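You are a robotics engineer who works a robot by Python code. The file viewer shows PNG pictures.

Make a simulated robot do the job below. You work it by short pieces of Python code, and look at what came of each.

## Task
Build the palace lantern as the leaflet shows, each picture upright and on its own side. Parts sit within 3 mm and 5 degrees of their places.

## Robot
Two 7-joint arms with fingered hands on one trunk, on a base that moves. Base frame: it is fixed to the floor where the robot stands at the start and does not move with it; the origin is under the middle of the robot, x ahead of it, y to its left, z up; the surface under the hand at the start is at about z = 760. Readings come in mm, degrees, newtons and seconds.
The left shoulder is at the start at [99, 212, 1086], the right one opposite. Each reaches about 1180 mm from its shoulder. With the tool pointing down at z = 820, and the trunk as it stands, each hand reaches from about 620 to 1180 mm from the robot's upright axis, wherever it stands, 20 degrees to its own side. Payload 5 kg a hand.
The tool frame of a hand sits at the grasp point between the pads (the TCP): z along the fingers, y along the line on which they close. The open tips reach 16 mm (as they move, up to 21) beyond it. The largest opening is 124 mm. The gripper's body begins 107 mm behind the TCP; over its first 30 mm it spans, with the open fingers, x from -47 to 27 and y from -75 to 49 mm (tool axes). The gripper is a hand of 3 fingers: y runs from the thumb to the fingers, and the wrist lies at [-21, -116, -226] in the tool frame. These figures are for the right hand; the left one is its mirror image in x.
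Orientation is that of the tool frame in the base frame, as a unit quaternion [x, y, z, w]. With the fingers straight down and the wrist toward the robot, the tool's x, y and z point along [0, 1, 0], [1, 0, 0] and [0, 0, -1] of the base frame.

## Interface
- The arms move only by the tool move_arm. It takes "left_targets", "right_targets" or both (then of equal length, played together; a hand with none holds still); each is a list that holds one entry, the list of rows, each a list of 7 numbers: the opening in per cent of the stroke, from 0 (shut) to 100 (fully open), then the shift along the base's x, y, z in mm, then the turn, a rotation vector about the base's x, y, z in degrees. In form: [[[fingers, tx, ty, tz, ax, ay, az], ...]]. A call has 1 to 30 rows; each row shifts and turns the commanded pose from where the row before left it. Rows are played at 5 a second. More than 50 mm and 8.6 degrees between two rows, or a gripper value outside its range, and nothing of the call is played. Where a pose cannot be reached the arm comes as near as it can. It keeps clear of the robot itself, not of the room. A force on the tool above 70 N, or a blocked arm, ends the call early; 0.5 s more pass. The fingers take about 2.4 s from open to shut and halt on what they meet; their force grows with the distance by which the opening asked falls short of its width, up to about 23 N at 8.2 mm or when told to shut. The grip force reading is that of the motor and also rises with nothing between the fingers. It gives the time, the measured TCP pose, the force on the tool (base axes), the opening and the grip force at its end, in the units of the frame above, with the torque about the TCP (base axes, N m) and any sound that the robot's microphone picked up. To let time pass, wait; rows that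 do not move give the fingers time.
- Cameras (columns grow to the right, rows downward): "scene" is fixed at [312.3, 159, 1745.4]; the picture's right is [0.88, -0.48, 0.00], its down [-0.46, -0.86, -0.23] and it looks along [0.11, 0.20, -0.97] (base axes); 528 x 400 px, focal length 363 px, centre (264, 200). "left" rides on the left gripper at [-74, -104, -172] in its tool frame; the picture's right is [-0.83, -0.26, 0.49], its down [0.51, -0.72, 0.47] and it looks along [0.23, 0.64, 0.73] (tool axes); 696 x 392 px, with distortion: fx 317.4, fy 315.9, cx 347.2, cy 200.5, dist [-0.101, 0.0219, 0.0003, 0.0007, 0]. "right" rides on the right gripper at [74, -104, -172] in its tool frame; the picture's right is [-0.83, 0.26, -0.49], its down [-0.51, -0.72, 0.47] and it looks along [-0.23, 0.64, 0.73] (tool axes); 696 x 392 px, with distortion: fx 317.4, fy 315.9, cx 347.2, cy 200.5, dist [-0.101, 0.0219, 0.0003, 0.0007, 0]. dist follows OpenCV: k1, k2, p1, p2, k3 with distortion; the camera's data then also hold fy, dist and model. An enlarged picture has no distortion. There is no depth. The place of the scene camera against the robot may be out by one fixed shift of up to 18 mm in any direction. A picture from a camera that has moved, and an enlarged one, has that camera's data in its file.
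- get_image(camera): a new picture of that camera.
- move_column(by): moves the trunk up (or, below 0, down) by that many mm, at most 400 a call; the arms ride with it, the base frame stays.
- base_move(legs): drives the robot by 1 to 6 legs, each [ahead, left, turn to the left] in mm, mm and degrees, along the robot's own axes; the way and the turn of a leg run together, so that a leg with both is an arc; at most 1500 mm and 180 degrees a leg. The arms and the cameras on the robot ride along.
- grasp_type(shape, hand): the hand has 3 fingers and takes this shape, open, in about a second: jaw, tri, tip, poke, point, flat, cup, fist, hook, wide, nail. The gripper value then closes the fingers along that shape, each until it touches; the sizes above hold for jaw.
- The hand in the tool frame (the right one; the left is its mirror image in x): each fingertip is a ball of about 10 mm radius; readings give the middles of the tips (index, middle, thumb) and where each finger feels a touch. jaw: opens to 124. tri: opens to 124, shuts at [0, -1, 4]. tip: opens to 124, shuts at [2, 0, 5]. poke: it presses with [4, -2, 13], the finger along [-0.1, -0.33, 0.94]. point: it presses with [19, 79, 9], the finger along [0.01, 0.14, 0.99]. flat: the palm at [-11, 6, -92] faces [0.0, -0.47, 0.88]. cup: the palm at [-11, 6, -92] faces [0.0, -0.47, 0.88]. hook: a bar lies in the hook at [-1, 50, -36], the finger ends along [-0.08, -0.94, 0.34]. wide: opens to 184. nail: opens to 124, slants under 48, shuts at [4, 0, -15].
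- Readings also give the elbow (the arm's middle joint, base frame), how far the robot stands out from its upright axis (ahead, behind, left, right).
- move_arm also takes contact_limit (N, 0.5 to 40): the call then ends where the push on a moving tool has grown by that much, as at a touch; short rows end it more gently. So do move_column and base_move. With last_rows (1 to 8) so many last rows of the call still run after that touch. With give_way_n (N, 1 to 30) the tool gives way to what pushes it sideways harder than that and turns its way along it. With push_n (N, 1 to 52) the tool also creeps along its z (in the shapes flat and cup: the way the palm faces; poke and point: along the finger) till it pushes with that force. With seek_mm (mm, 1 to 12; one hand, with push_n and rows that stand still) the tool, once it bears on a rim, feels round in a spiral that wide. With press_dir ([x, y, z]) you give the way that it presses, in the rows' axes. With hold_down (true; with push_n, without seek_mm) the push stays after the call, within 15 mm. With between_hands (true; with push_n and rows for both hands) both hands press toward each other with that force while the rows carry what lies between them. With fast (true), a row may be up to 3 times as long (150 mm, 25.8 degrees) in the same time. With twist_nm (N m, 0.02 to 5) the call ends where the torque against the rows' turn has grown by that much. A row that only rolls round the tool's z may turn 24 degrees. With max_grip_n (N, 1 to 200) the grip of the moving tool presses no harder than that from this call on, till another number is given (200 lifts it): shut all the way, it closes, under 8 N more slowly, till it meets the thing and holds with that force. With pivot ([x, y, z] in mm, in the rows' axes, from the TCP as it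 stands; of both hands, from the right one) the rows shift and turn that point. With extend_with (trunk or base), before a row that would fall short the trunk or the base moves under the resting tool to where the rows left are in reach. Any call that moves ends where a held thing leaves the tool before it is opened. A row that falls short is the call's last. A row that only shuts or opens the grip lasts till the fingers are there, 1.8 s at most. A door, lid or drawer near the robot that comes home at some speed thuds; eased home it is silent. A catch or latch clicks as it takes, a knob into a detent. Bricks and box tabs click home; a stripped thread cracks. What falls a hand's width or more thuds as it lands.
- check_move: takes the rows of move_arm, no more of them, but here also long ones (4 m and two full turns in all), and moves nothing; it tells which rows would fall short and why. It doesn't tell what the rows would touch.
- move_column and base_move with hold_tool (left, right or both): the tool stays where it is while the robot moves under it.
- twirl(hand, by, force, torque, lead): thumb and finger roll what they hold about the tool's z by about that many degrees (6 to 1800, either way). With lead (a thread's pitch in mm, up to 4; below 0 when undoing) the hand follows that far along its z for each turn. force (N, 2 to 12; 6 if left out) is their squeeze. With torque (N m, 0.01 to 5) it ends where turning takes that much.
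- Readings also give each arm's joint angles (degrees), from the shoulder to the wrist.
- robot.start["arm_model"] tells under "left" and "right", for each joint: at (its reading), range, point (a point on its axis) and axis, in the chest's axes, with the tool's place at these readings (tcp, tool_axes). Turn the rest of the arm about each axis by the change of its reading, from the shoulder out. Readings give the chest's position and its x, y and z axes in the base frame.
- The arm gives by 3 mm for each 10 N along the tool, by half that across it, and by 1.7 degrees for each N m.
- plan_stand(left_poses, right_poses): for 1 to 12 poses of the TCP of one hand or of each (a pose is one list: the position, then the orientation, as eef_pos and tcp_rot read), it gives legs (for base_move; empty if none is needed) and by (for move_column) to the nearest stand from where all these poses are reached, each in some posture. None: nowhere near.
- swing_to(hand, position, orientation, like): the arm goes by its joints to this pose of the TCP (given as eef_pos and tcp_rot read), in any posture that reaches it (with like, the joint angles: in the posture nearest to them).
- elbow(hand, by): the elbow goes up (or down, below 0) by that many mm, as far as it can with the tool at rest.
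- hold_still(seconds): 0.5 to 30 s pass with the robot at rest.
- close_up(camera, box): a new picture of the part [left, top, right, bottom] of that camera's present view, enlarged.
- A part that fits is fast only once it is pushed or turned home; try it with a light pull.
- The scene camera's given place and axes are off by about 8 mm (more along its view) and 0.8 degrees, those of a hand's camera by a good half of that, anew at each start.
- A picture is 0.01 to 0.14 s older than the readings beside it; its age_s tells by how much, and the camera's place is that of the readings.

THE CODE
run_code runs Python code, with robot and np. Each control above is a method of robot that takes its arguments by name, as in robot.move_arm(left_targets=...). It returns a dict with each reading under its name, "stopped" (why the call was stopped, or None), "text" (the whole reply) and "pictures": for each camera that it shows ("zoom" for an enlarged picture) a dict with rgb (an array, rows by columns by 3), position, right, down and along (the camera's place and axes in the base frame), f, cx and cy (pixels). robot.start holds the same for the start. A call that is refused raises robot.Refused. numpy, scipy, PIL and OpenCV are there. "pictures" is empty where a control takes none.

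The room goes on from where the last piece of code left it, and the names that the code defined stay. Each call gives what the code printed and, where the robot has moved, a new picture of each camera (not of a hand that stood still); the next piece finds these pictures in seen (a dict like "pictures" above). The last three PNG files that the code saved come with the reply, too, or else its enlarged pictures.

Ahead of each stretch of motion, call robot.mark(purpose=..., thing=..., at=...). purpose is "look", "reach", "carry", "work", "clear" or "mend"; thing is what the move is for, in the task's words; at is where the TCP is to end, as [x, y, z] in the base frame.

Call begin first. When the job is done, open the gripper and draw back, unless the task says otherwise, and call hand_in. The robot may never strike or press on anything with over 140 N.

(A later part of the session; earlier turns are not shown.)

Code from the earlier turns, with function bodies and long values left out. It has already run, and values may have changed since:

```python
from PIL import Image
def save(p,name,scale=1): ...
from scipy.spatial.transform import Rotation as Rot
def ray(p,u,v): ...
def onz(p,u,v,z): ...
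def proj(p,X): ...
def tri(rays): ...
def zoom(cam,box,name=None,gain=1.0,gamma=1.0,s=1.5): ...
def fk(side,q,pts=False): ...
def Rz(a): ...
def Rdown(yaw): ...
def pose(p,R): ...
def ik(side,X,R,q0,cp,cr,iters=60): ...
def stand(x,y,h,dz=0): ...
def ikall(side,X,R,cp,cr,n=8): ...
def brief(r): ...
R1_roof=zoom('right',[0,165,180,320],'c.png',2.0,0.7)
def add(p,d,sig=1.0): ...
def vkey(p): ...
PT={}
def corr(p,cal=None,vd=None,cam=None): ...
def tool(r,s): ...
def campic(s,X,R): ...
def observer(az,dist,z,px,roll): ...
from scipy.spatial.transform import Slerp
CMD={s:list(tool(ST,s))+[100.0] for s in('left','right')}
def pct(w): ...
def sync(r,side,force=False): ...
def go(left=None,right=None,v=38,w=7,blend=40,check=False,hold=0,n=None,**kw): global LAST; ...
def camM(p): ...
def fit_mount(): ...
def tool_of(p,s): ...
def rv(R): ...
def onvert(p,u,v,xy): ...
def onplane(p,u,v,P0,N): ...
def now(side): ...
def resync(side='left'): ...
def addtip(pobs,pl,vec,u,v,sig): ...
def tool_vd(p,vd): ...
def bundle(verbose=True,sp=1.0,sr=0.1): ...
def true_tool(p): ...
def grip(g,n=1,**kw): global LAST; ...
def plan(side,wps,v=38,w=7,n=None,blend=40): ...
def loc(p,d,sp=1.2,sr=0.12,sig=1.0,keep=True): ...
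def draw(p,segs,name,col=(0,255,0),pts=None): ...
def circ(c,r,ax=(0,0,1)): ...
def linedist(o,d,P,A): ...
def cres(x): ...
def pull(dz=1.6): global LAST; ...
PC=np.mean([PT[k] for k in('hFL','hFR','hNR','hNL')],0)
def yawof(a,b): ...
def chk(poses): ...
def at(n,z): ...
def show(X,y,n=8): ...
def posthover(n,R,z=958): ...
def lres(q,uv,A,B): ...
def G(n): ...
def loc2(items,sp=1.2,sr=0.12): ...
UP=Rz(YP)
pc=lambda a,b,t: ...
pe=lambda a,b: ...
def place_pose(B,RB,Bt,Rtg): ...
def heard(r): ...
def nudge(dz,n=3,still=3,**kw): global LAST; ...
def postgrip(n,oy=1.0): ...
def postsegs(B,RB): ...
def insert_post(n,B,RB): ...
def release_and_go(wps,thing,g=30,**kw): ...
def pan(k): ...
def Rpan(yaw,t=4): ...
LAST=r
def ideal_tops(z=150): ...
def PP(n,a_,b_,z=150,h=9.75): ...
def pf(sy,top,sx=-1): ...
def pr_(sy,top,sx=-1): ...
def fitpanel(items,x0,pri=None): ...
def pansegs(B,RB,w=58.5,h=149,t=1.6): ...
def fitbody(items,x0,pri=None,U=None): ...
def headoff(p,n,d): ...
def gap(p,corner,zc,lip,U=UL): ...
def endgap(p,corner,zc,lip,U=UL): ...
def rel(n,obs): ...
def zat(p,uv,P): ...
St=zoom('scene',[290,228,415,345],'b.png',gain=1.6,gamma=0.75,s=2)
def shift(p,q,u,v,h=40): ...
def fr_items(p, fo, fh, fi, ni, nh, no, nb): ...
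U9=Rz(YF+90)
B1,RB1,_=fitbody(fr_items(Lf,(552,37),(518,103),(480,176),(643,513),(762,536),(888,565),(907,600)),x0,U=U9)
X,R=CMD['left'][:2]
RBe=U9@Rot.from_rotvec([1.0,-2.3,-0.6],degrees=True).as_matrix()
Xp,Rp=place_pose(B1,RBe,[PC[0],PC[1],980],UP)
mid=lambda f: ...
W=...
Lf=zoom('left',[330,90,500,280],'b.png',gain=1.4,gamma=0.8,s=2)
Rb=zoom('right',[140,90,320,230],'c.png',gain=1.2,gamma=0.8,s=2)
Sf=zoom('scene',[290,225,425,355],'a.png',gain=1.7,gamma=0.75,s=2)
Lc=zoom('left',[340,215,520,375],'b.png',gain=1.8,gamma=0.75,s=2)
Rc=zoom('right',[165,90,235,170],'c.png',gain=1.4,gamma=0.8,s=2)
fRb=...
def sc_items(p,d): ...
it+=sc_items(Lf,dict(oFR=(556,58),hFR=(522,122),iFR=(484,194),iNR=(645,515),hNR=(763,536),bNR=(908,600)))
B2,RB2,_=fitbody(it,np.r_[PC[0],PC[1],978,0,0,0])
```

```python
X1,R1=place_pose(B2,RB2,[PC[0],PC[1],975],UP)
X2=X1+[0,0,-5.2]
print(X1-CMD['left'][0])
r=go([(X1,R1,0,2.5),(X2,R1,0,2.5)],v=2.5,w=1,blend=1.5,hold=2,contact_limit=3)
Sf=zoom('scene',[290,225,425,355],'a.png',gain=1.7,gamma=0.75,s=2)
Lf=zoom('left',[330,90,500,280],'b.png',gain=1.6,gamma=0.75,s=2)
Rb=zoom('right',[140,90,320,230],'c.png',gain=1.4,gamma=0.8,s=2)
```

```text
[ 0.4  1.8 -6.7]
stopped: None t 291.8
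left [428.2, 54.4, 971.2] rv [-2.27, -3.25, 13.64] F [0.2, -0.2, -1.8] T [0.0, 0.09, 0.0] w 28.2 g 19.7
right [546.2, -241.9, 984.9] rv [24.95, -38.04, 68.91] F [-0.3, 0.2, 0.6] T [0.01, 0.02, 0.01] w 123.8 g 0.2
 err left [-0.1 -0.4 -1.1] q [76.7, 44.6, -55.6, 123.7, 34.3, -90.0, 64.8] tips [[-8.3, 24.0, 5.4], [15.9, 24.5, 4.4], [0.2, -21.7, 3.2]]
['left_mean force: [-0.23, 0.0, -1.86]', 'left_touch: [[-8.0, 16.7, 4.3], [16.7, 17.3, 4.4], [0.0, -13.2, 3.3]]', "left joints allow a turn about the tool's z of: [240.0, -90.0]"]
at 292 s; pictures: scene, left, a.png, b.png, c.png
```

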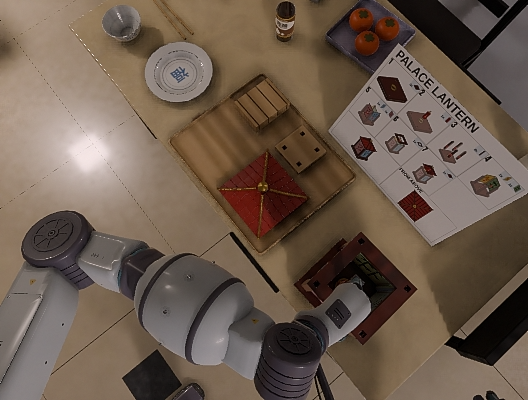

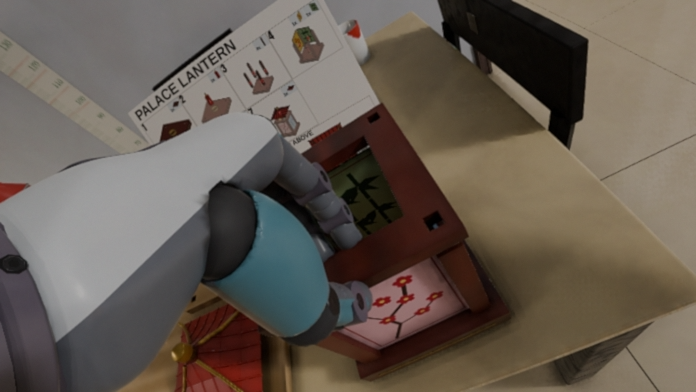

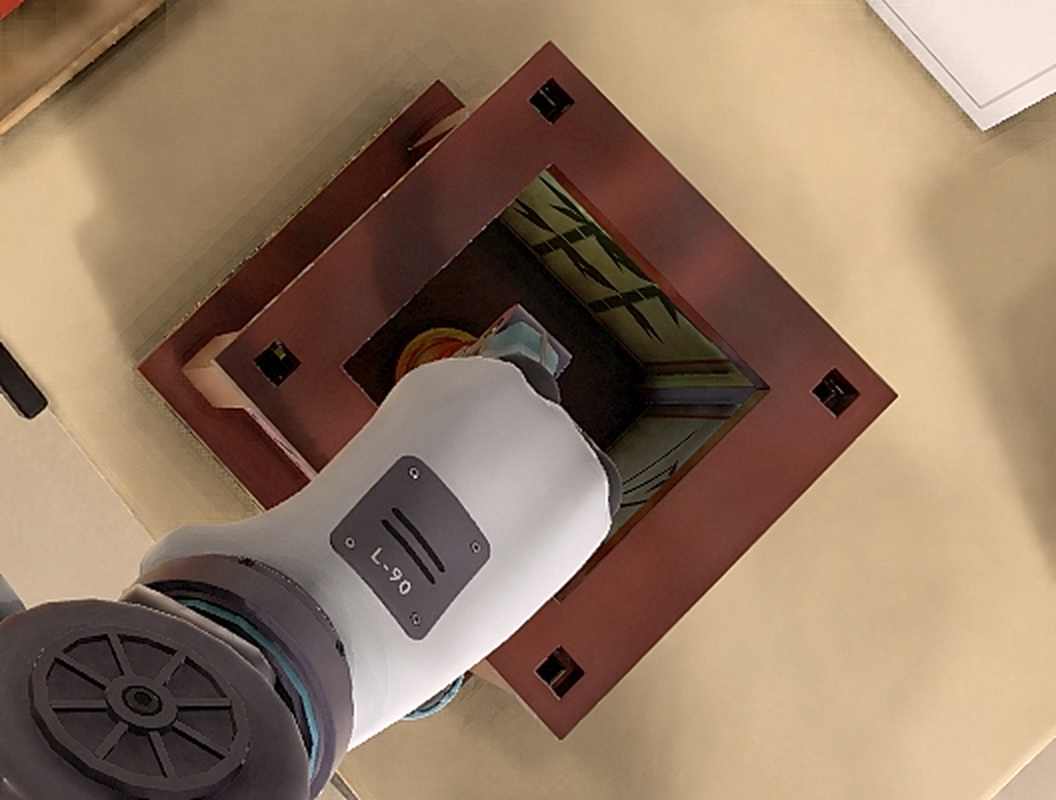

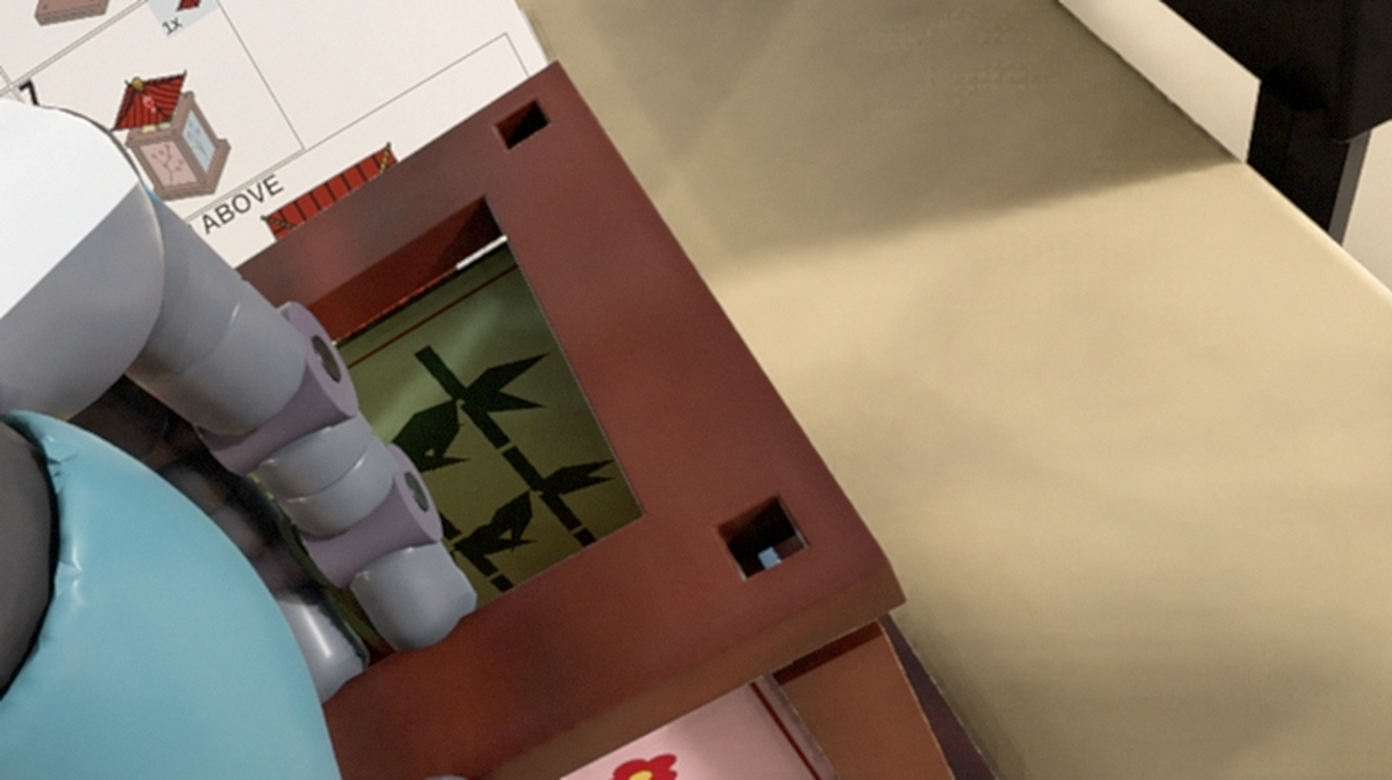

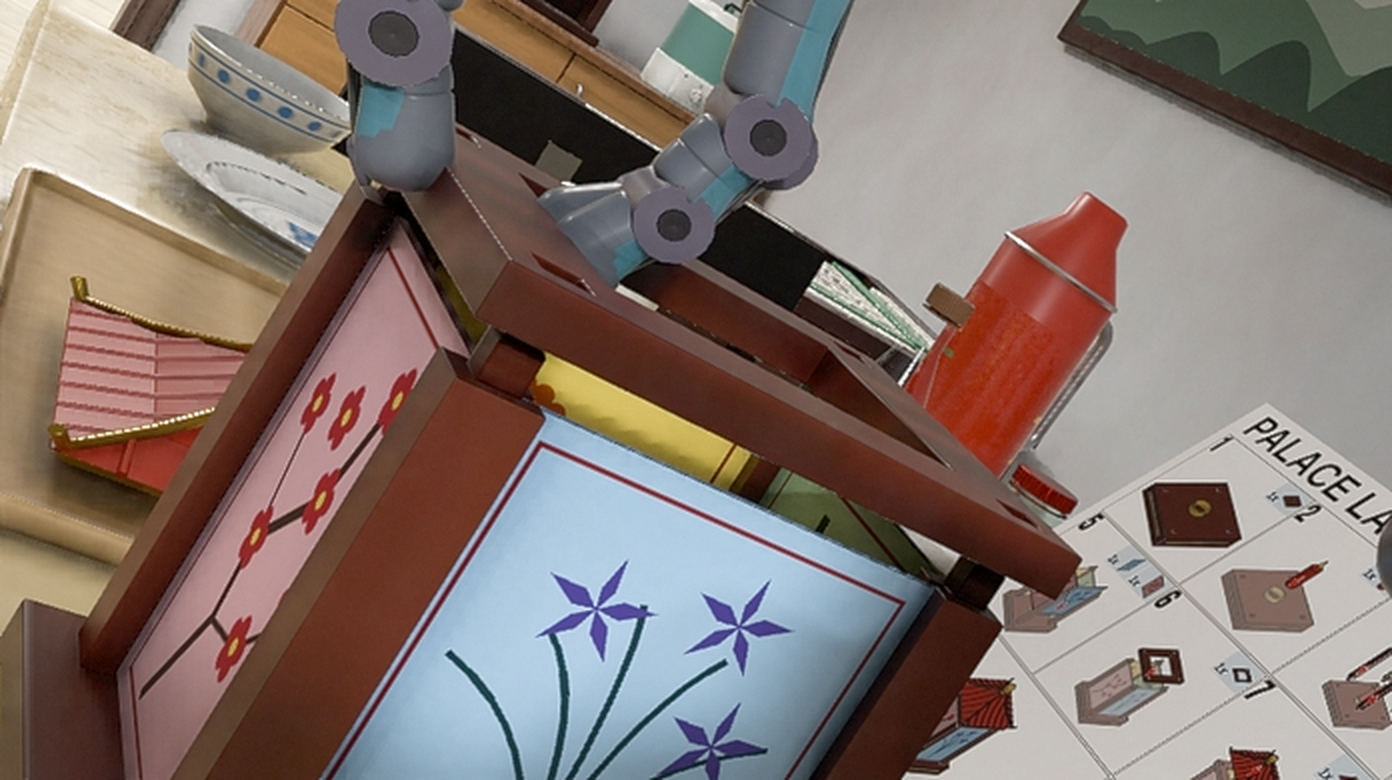

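```python
loc2([(Rb,P,uv) for P,uv in fRb])
it=sc_items(Sf,dict(oFL=(549,39),oFR=(897,396),oNR=(561,740),hFL=(552,101),hFR=(835,391),hNR=(559,671),hNL=(277,363),iFL=(552,163),iFR=(770,388),iNL=(342,366)))
it+=sc_items(Rb,dict(oNR=(511,259),bNR=(475,317),oFR=(1081,560),bFR=(1055,597),iFL=(829,347)))
B3,RB3,_=fitbody(it,np.r_[PC[0],PC[1],970,0,0,0])
print(UP.T@(B3-PC)+[0,0,PC[2]])
for n,(a_,b_) in dict(FL=(65,65),FR=(65,-65),NR=(-65,-65),NL=(-65,65)).items(): print(n,(UP.T@(B3+RB3@[a_,b_,-12]-at('h'+n,954.6))).round(1))
```

```text
loc right [1.94, -0.96, -0.49, 0.04, -0.02, 0.02] res [-1.3, -2.4, -0.1, 1.3, 2.6, 1.8, -0.1, -1.8, 0.1, 0.8, -0.3, -0.4]
fit [495.93, 70.28, 969.17, -0.45, 0.43, -0.37] 
 sd [0.11, 0.11, 0.23, 0.17, 0.15, 0.06] 
 res [0.7, -0.4, 2.0, -0.9, -1.0, 2.1, -1.4, -0.8, -0.7, 0.7, -0.0, 0.5, -0.8, -0.4, -0.5, -0.4, -0.3, 0.3, -1.6, -0.1, -2.4, 2.4, 2.2, -5.9, 1.2, 1.9, 2.5, 1.4, -0.2, -0.7]
[  0.9  -0.5 969.2]
FL [ 1.2 -1.1  1.6]
FR [ 0.3 -1.   2.6]
NR [ 0.5 -0.2  3.6]
NL [ 1.3 -0.3  2.5]
at 292 s; pictures: none, as the robot has not moved
```

```python
X1,R1=place_pose(B3,RB3,[PC[0],PC[1],968.5],UP)
X2=X1+[0,0,-(968.5-954.6)-2]
robot.mark(purpose='work',thing='top frame',at=[float(x) for x in X2])
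r=go([(X1,R1,0,1),(X2,R1,0,1.8)],v=1.8,w=0.5,blend=0.5,hold=2,contact_limit=4)
Sf=zoom('scene',[290,225,425,355],'a.png',gain=1.7,gamma=0.75,s=2)
Lf=zoom('left',[330,90,500,280],'b.png',gain=1.6,gamma=0.75,s=2)
Rb=zoom('right',[140,90,320,230],'c.png',gain=1.4,gamma=0.8,s=2)
print(X2)
```

```text
stopped: stopped in row 13 (left hand): the force on the tool changed by as much as was asked; the commanded pose now lies on the row's line, as far along as the tool got t 294.8
left [427.2, 53.9, 959.2] rv [-1.87, -3.82, 14.05] F [-0.5, 0.5, -1.0] T [-0.02, 0.13, -0.03] w 29.1 g 20.0
right [546.2, -241.9, 984.7] rv [24.95, -38.04, 68.91] F [0.0, 0.5, -0.2] T [-0.02, -0.03, 0.01] w 123.8 g 0.0
 err left [0. 0. 0.] q [75.5, 44.4, -56.2, 123.9, 32.0, -89.7, 65.4] tips [[-8.3, 24.0, 5.4], [15.9, 24.5, 4.4], [0.2, -21.1, 1.6]]
['left_touch: [[-7.6, 17.1, 4.6], [15.8, 17.7, 4.6], [-0.3, -12.4, 3.5]]', "left joints allow a turn about the tool's z of: [240.0, -90.0]", "stopped in row 13 (left hand): the force on the tool changed by as much as was asked; the commanded pose now lies on the row's line, as far along as the tool got"]
[427.4  54.6 955.3]
at 295 s; pictures: scene, left, a.png, b.png, c.png
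```

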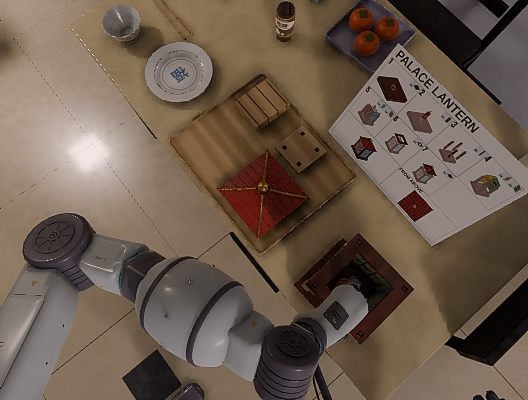

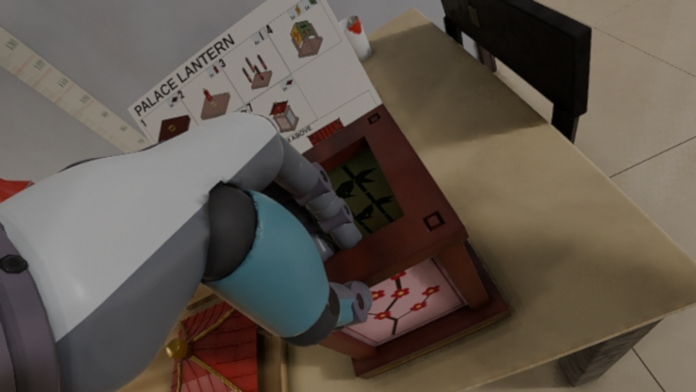

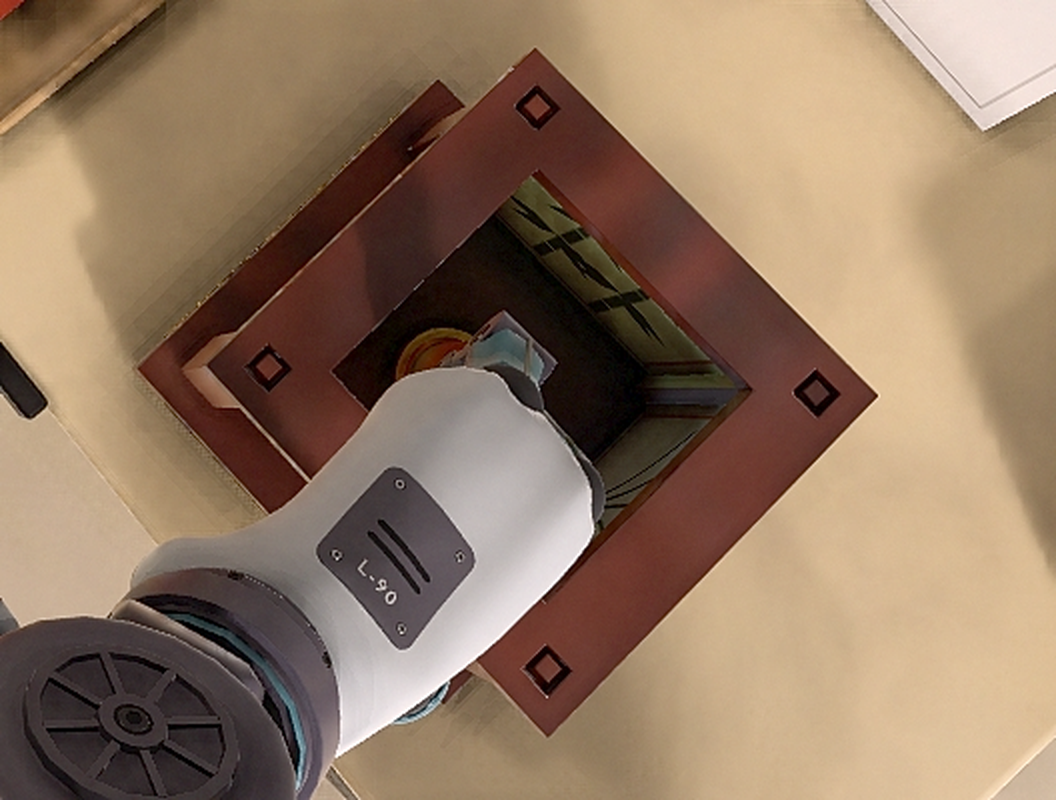

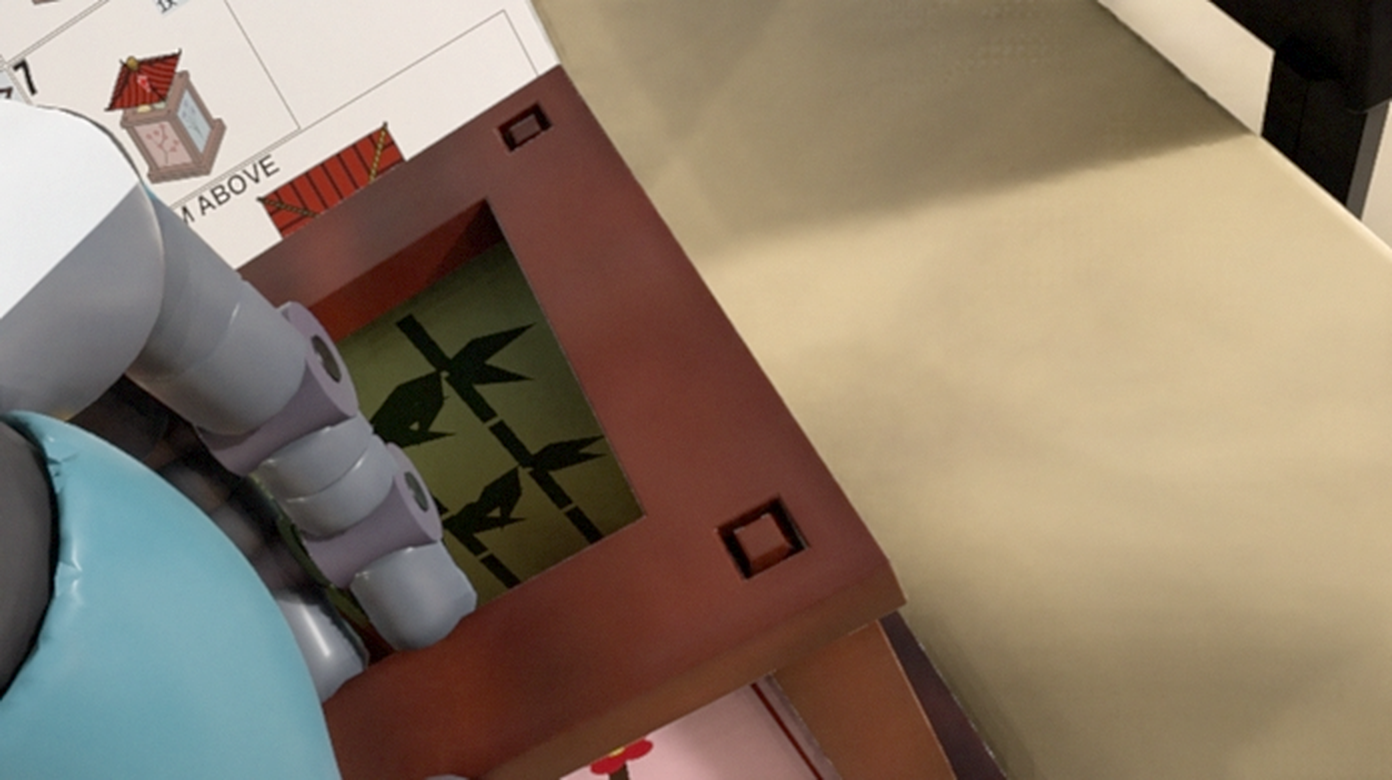

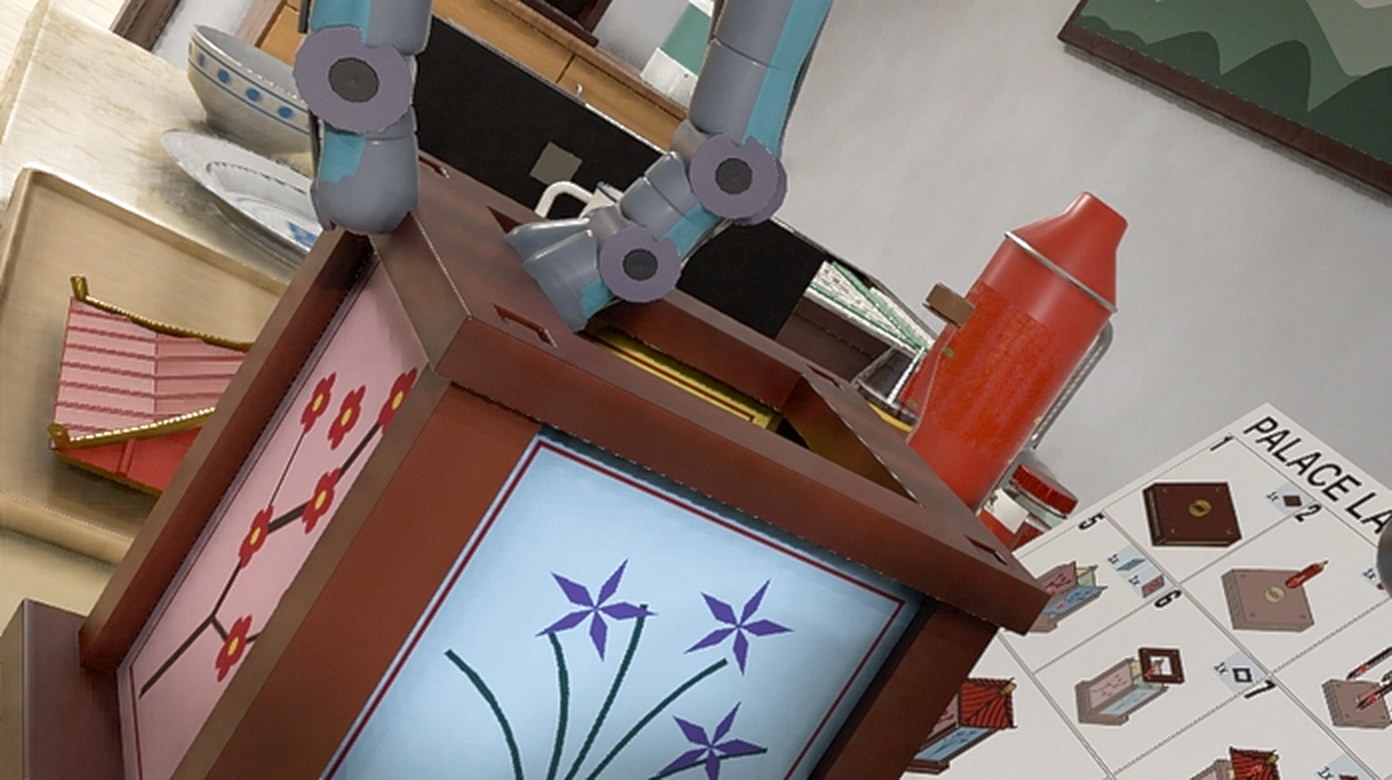

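```python
r=nudge(-7,n=5,still=2)
Rb=zoom('right',[140,90,320,230],'c.png',gain=1.4,gamma=0.8,s=2)
Lf=zoom('left',[330,90,500,280],'b.png',gain=1.6,gamma=0.75,s=2)
```

```text
stopped: None t 296.4
left [426.4, 53.5, 957.2] rv [-1.71, -3.98, 13.98] F [-0.3, -1.5, 9.7] T [-0.02, 0.09, 0.01] w 29.7 g 20.5
right [545.9, -242.3, 984.2] rv [24.95, -38.04, 68.91] F [-0.1, -0.2, 0.4] T [0.02, 0.03, -0.01] w 123.8 g 0.1
[-0.6, 0.1, 10.98] [] [[-8.3, 24.0, 5.4], [15.9, 24.5, 4.4], [0.2, -21.1, 1.6]] [[-8.0, 17.3, 4.3], [15.8, 17.5, 4.5], [0.1, -13.2, 3.1]]
at 296 s; pictures: scene, c.png, b.png
```

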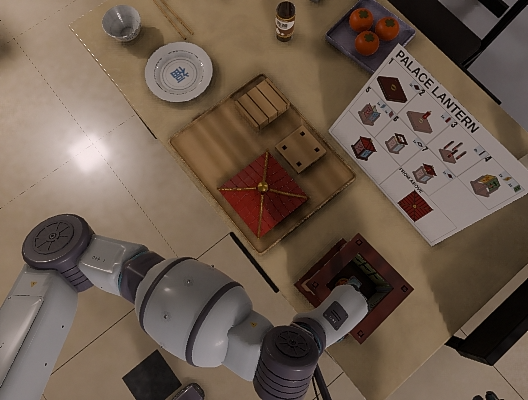

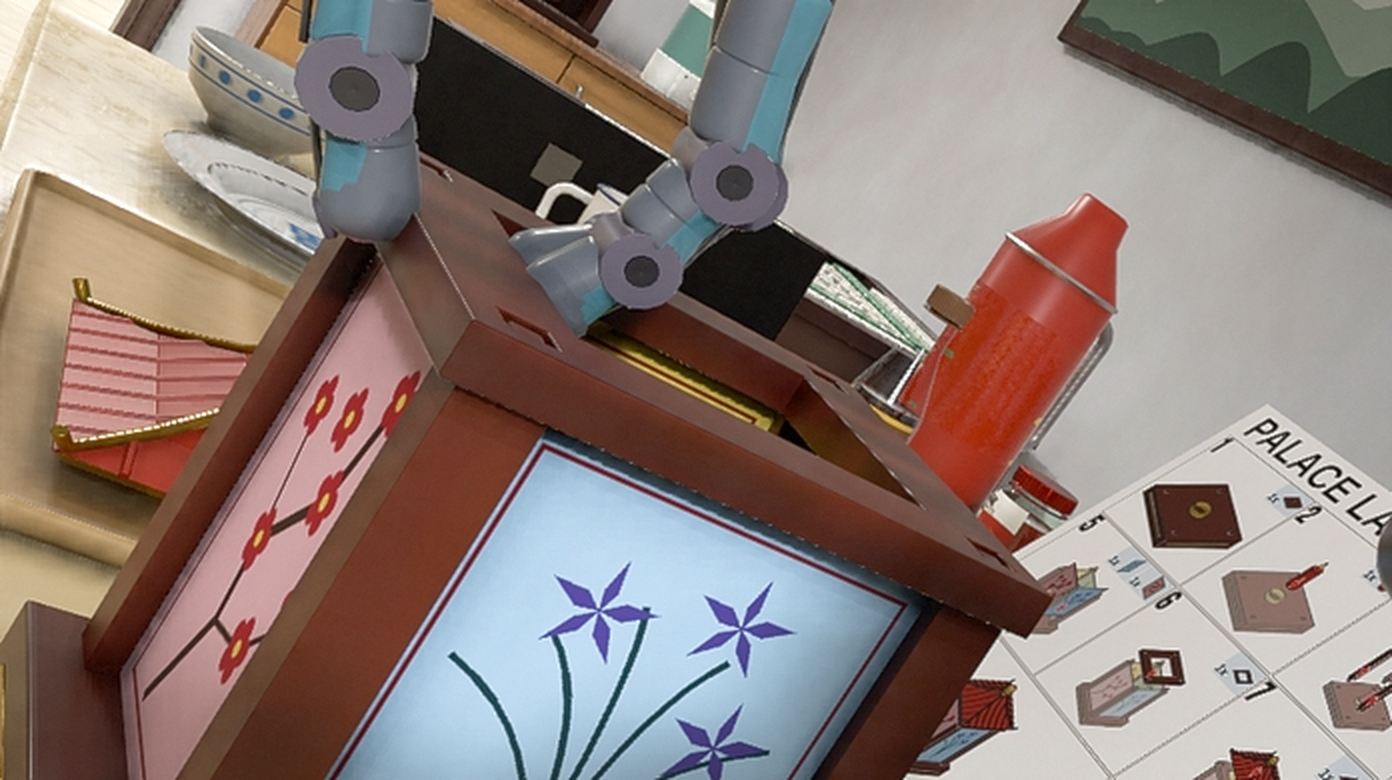

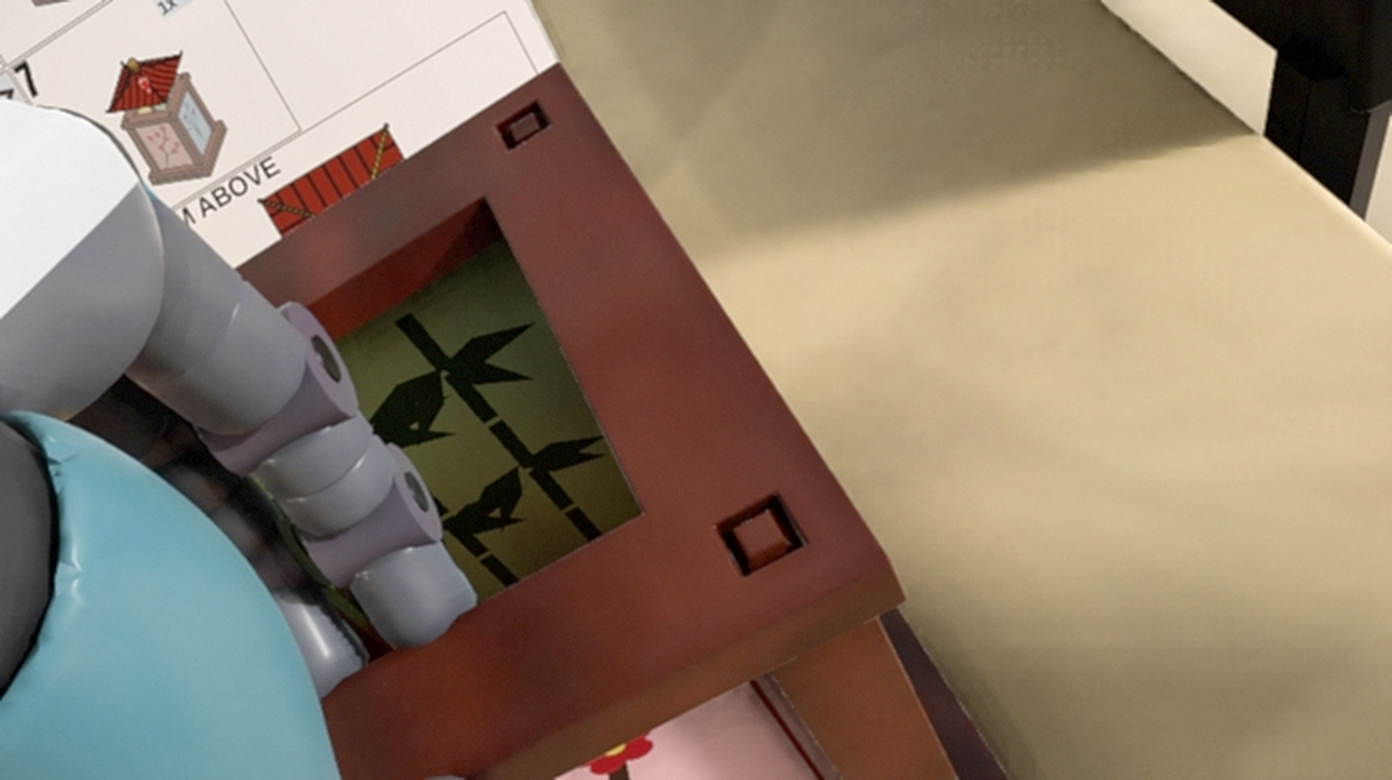

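```python
Sr=zoom('scene',[210,145,315,240],'a.png',gain=1.4,gamma=0.8,s=2)
Lk=zoom('left',[130,290,290,392],'b.png',gain=1.5,gamma=0.8,s=1.5)
Image.fromarray(R1_roof['rgb']).save('c.png')
```

```text
at 296 s; pictures: a.png, b.png, c.png
```

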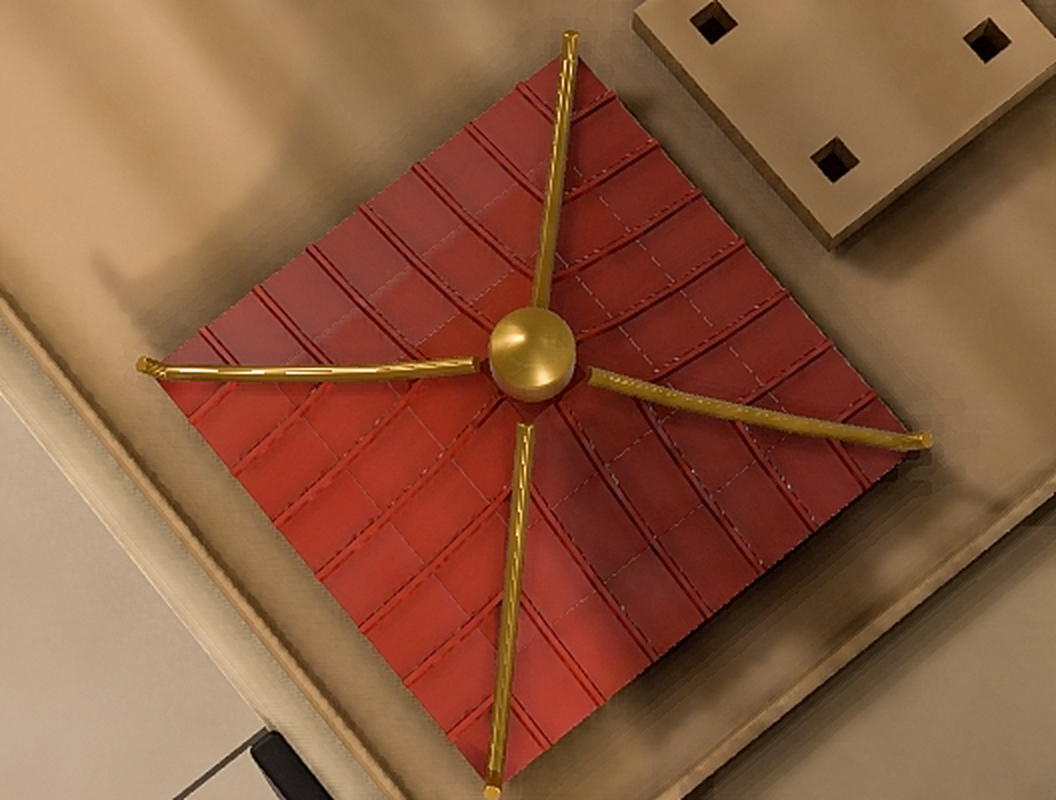

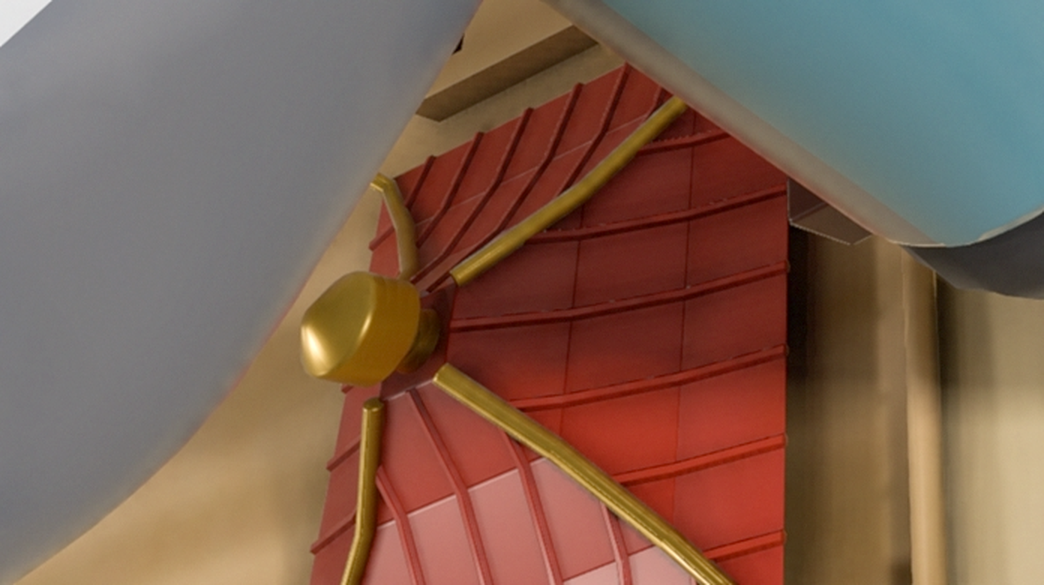

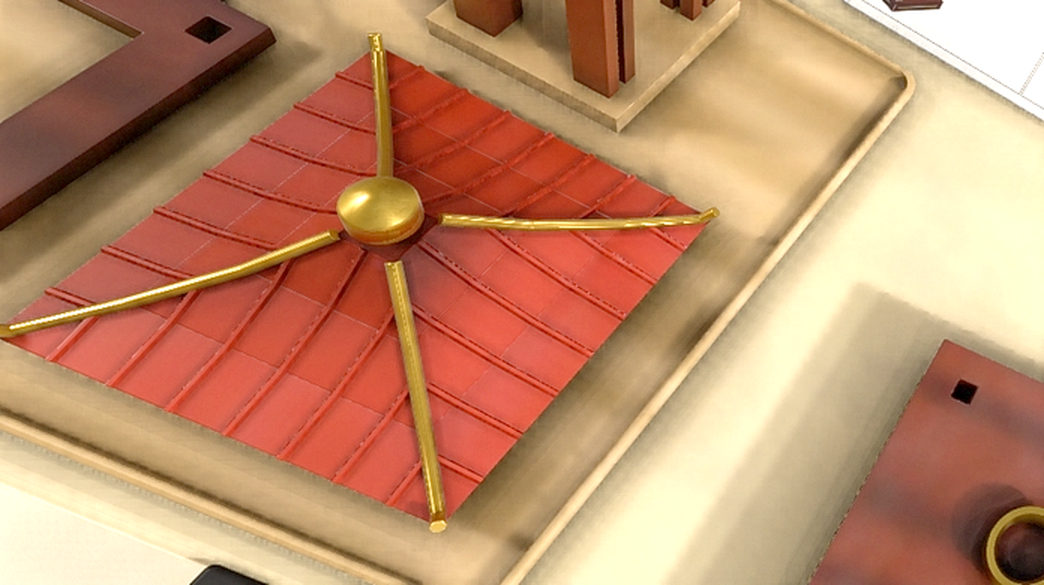

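```python
loc2([(Sr,'rFL',(570,35)),(Sr,'rFR',(927,439)),(Sr,'rNR',(492,793)),(Sr,'rNL',(142,362))],sp=2,sr=0.1)
RC=np.mean([PT['r'+k] for k in('FL','FR','NL','NR')],0); YR=np.mean([yawof(PT['rNL'],PT['rFL']),yawof(PT['rNR'],PT['rFR']),yawof(PT['rNR'],PT['rNL'])-90,yawof(PT['rFR'],PT['rFL'])-90]); print(RC,YR)
for nm,a_,b_,c_ in [('topNR',(527,422),(444,367),(393,259)),('topFR',(589,374),(453,277),(442,220)),('topNL',(479,364),(378,398),(338,234))]:
    P,e=tri([ray(corr(Sr),*a_),ray(corr(Lk),*b_),ray(corr(R1_roof),*c_)]); print(nm,(Rz(YR).T@(P-RC*[1,1,0])).round(1),e)
for nm,uv in [('apex',(305,332)),('cyltop',(338,326)),('cylbot',(393,334)),('neckbot',(420,337))]: print(nm,onvert(Lk,*uv,RC))
```

```text
loc scene [-0.14, -0.07, -0.54, 0.01, -0.02, 0.02] res [1.5, -1.7, -1.6, -0.0, 0.0, -0.1, 0.0, 2.1]
[434.8 383.2 786.8] 10.856698408700922
topNR [-10.5 -11.1 822.8] [0.8, 0.9, 0.8]
topFR [ 12.7 -12.4 824.8] [0.3, 0.2, 0.4]
topNL [-10.8  12.1 823.1] [0.3, 0.6, 0.3]
apex (array([431.9, 383.9, 855.4]), np.float64(3.0))
cyltop (array([434.7, 383.3, 847.4]), np.float64(0.1))
cylbot (array([435.6, 383.1, 831.2]), np.float64(0.8))
neckbot (array([436.3, 382.9, 823. ]), np.float64(1.5))
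at 296 s; pictures: none, as the robot has not moved
```

```python
K=lambda z:np.array([RC[0],RC[1],z])
segs=[circ(K(847),13.5),circ(K(831),13.5),circ(K(823),8)]
draw(Lk,segs,'b.png',pts=[K(854)]); draw(Sr,segs,'a.png'); 
Rk2=zoom('left',[280,40,420,170],'c.png',gain=1.2,gamma=0.9)
```

```text
at 296 s; pictures: b.png, a.png, c.png
```

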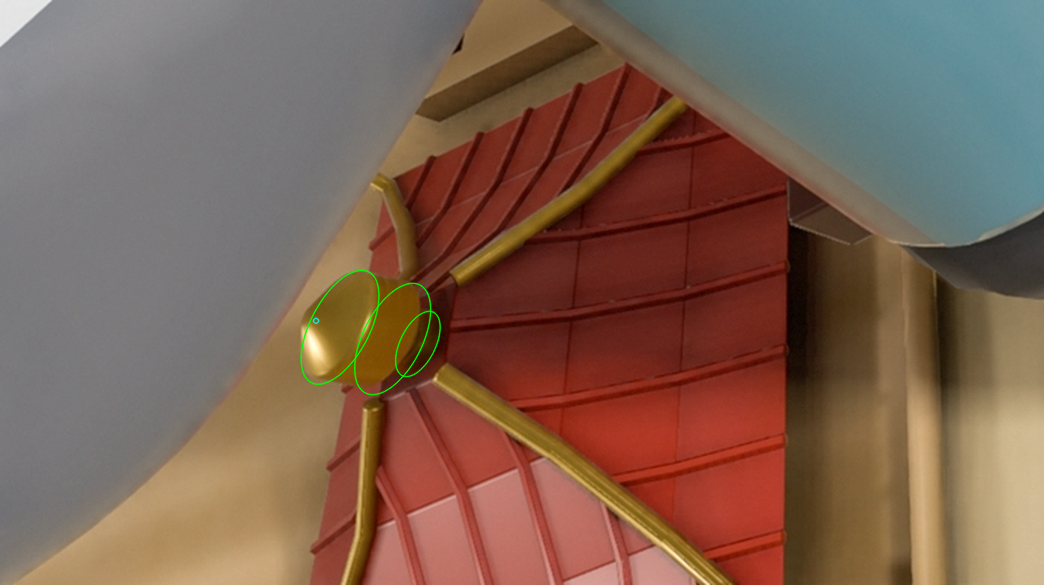

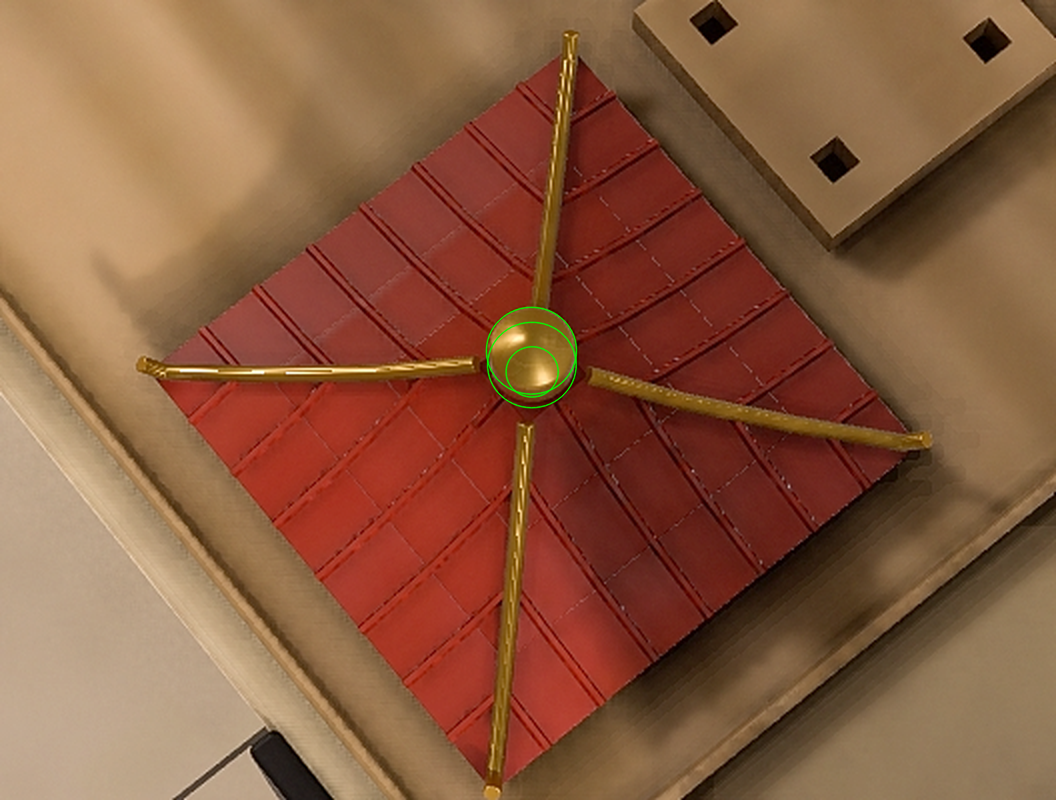

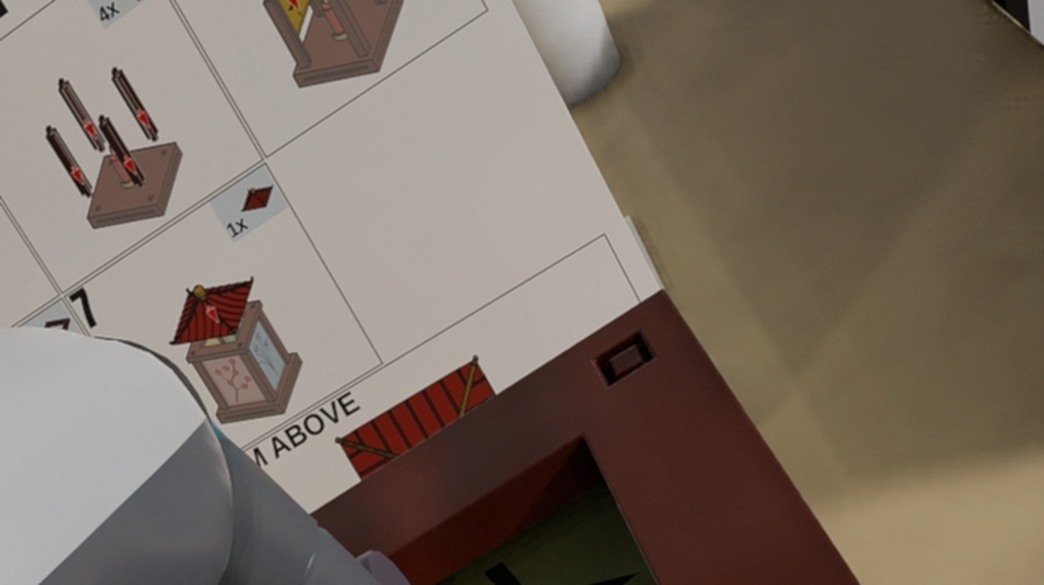

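```python
X,R=CMD['left'][:2]
robot.mark(purpose='clear',thing='top frame',at=[float(x) for x in X+[0,0,50]])
r=go([(X+[0,0,5.8],R,0)],n=2)
X,R=CMD['left'][:2]
r=go([(X,R,pct(44))],n=1,hold=1)
print(LAST.get('left_touch'))
Rg=Rpan(YR,2.3)
Xg=K(840.5)-Rg@[3,3,4.2]
Xh=Xg+[0,0,38]
W=[(X+[0,0,42],R,pct(44),16),(X+[2,140,52],R,pct(42)),(Xh+[0,-45,75],Rg,pct(40)),(Xh+[0,0,22],Rg,pct(40),28),(Xh,Rg,pct(40),12)]
go(W,v=40,w=7,blend=20,check=True)
Sf=zoom('scene',[290,225,425,355],'a.png',gain=1.7,gamma=0.75,s=2)
Rb=zoom('right',[140,90,320,230],'c.png',gain=1.4,gamma=0.8,s=2)
```

```text
stopped: None t 296.9
left [426.4, 53.4, 957.7] rv [-1.71, -3.82, 14.05] F [0.7, -0.3, 1.5] T [-0.02, 0.05, -0.01] w 29.5 g 19.9
right [547.7, -242.4, 984.8] rv [24.95, -38.04, 68.91] F [0.2, 0.4, 0.4] T [0.03, 0.02, 0.01] w 123.8 g 0.0
 err left [-0.8 -0.5 -0.3] q [75.4, 44.3, -56.2, 123.8, 31.9, -89.9, 65.2] tips [[-8.3, 24.0, 5.4], [15.9, 24.5, 4.4], [0.2, -21.1, 1.6]]
['left_touch: [[-7.8, 17.5, 3.9], [15.8, 17.3, 3.2], [-0.5, -12.6, 2.4]]', "left joints allow a turn about the tool's z of: [240.0, -90.0]"]
stopped: None t 298.5
left [426.3, 53.3, 956.8] rv [-1.71, -3.82, 14.05] F [0.0, -0.9, 0.2] T [0.02, 0.0, -0.01] w 43.5 g 0.2
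right [547.7, -242.4, 985.2] rv [24.95, -38.04, 68.91] F [-0.1, -1.3, 0.1] T [0.01, 0.01, 0.01] w 123.8 g 0.1
 err left [-0.9 -0.6 -1.2] q [75.3, 44.3, -56.2, 123.8, 31.7, -89.8, 65.3] tips [[-8.6, 31.7, 5.2], [16.3, 31.2, 3.7], [0.2, -31.6, 3.9]]
['left_mean force: [0.34, 0.02, 0.61]', "left joints allow a turn about the tool's z of: [240.0, -90.0]"]
None
17 every row is in reach
left fingertips at the last pose, as now bent (base frame): [[465.0, 379.0, 878.0], [460.0, 402.0, 879.0], [401.0, 375.0, 876.0]]
at 299 s; pictures: scene, left, a.png, c.png
```

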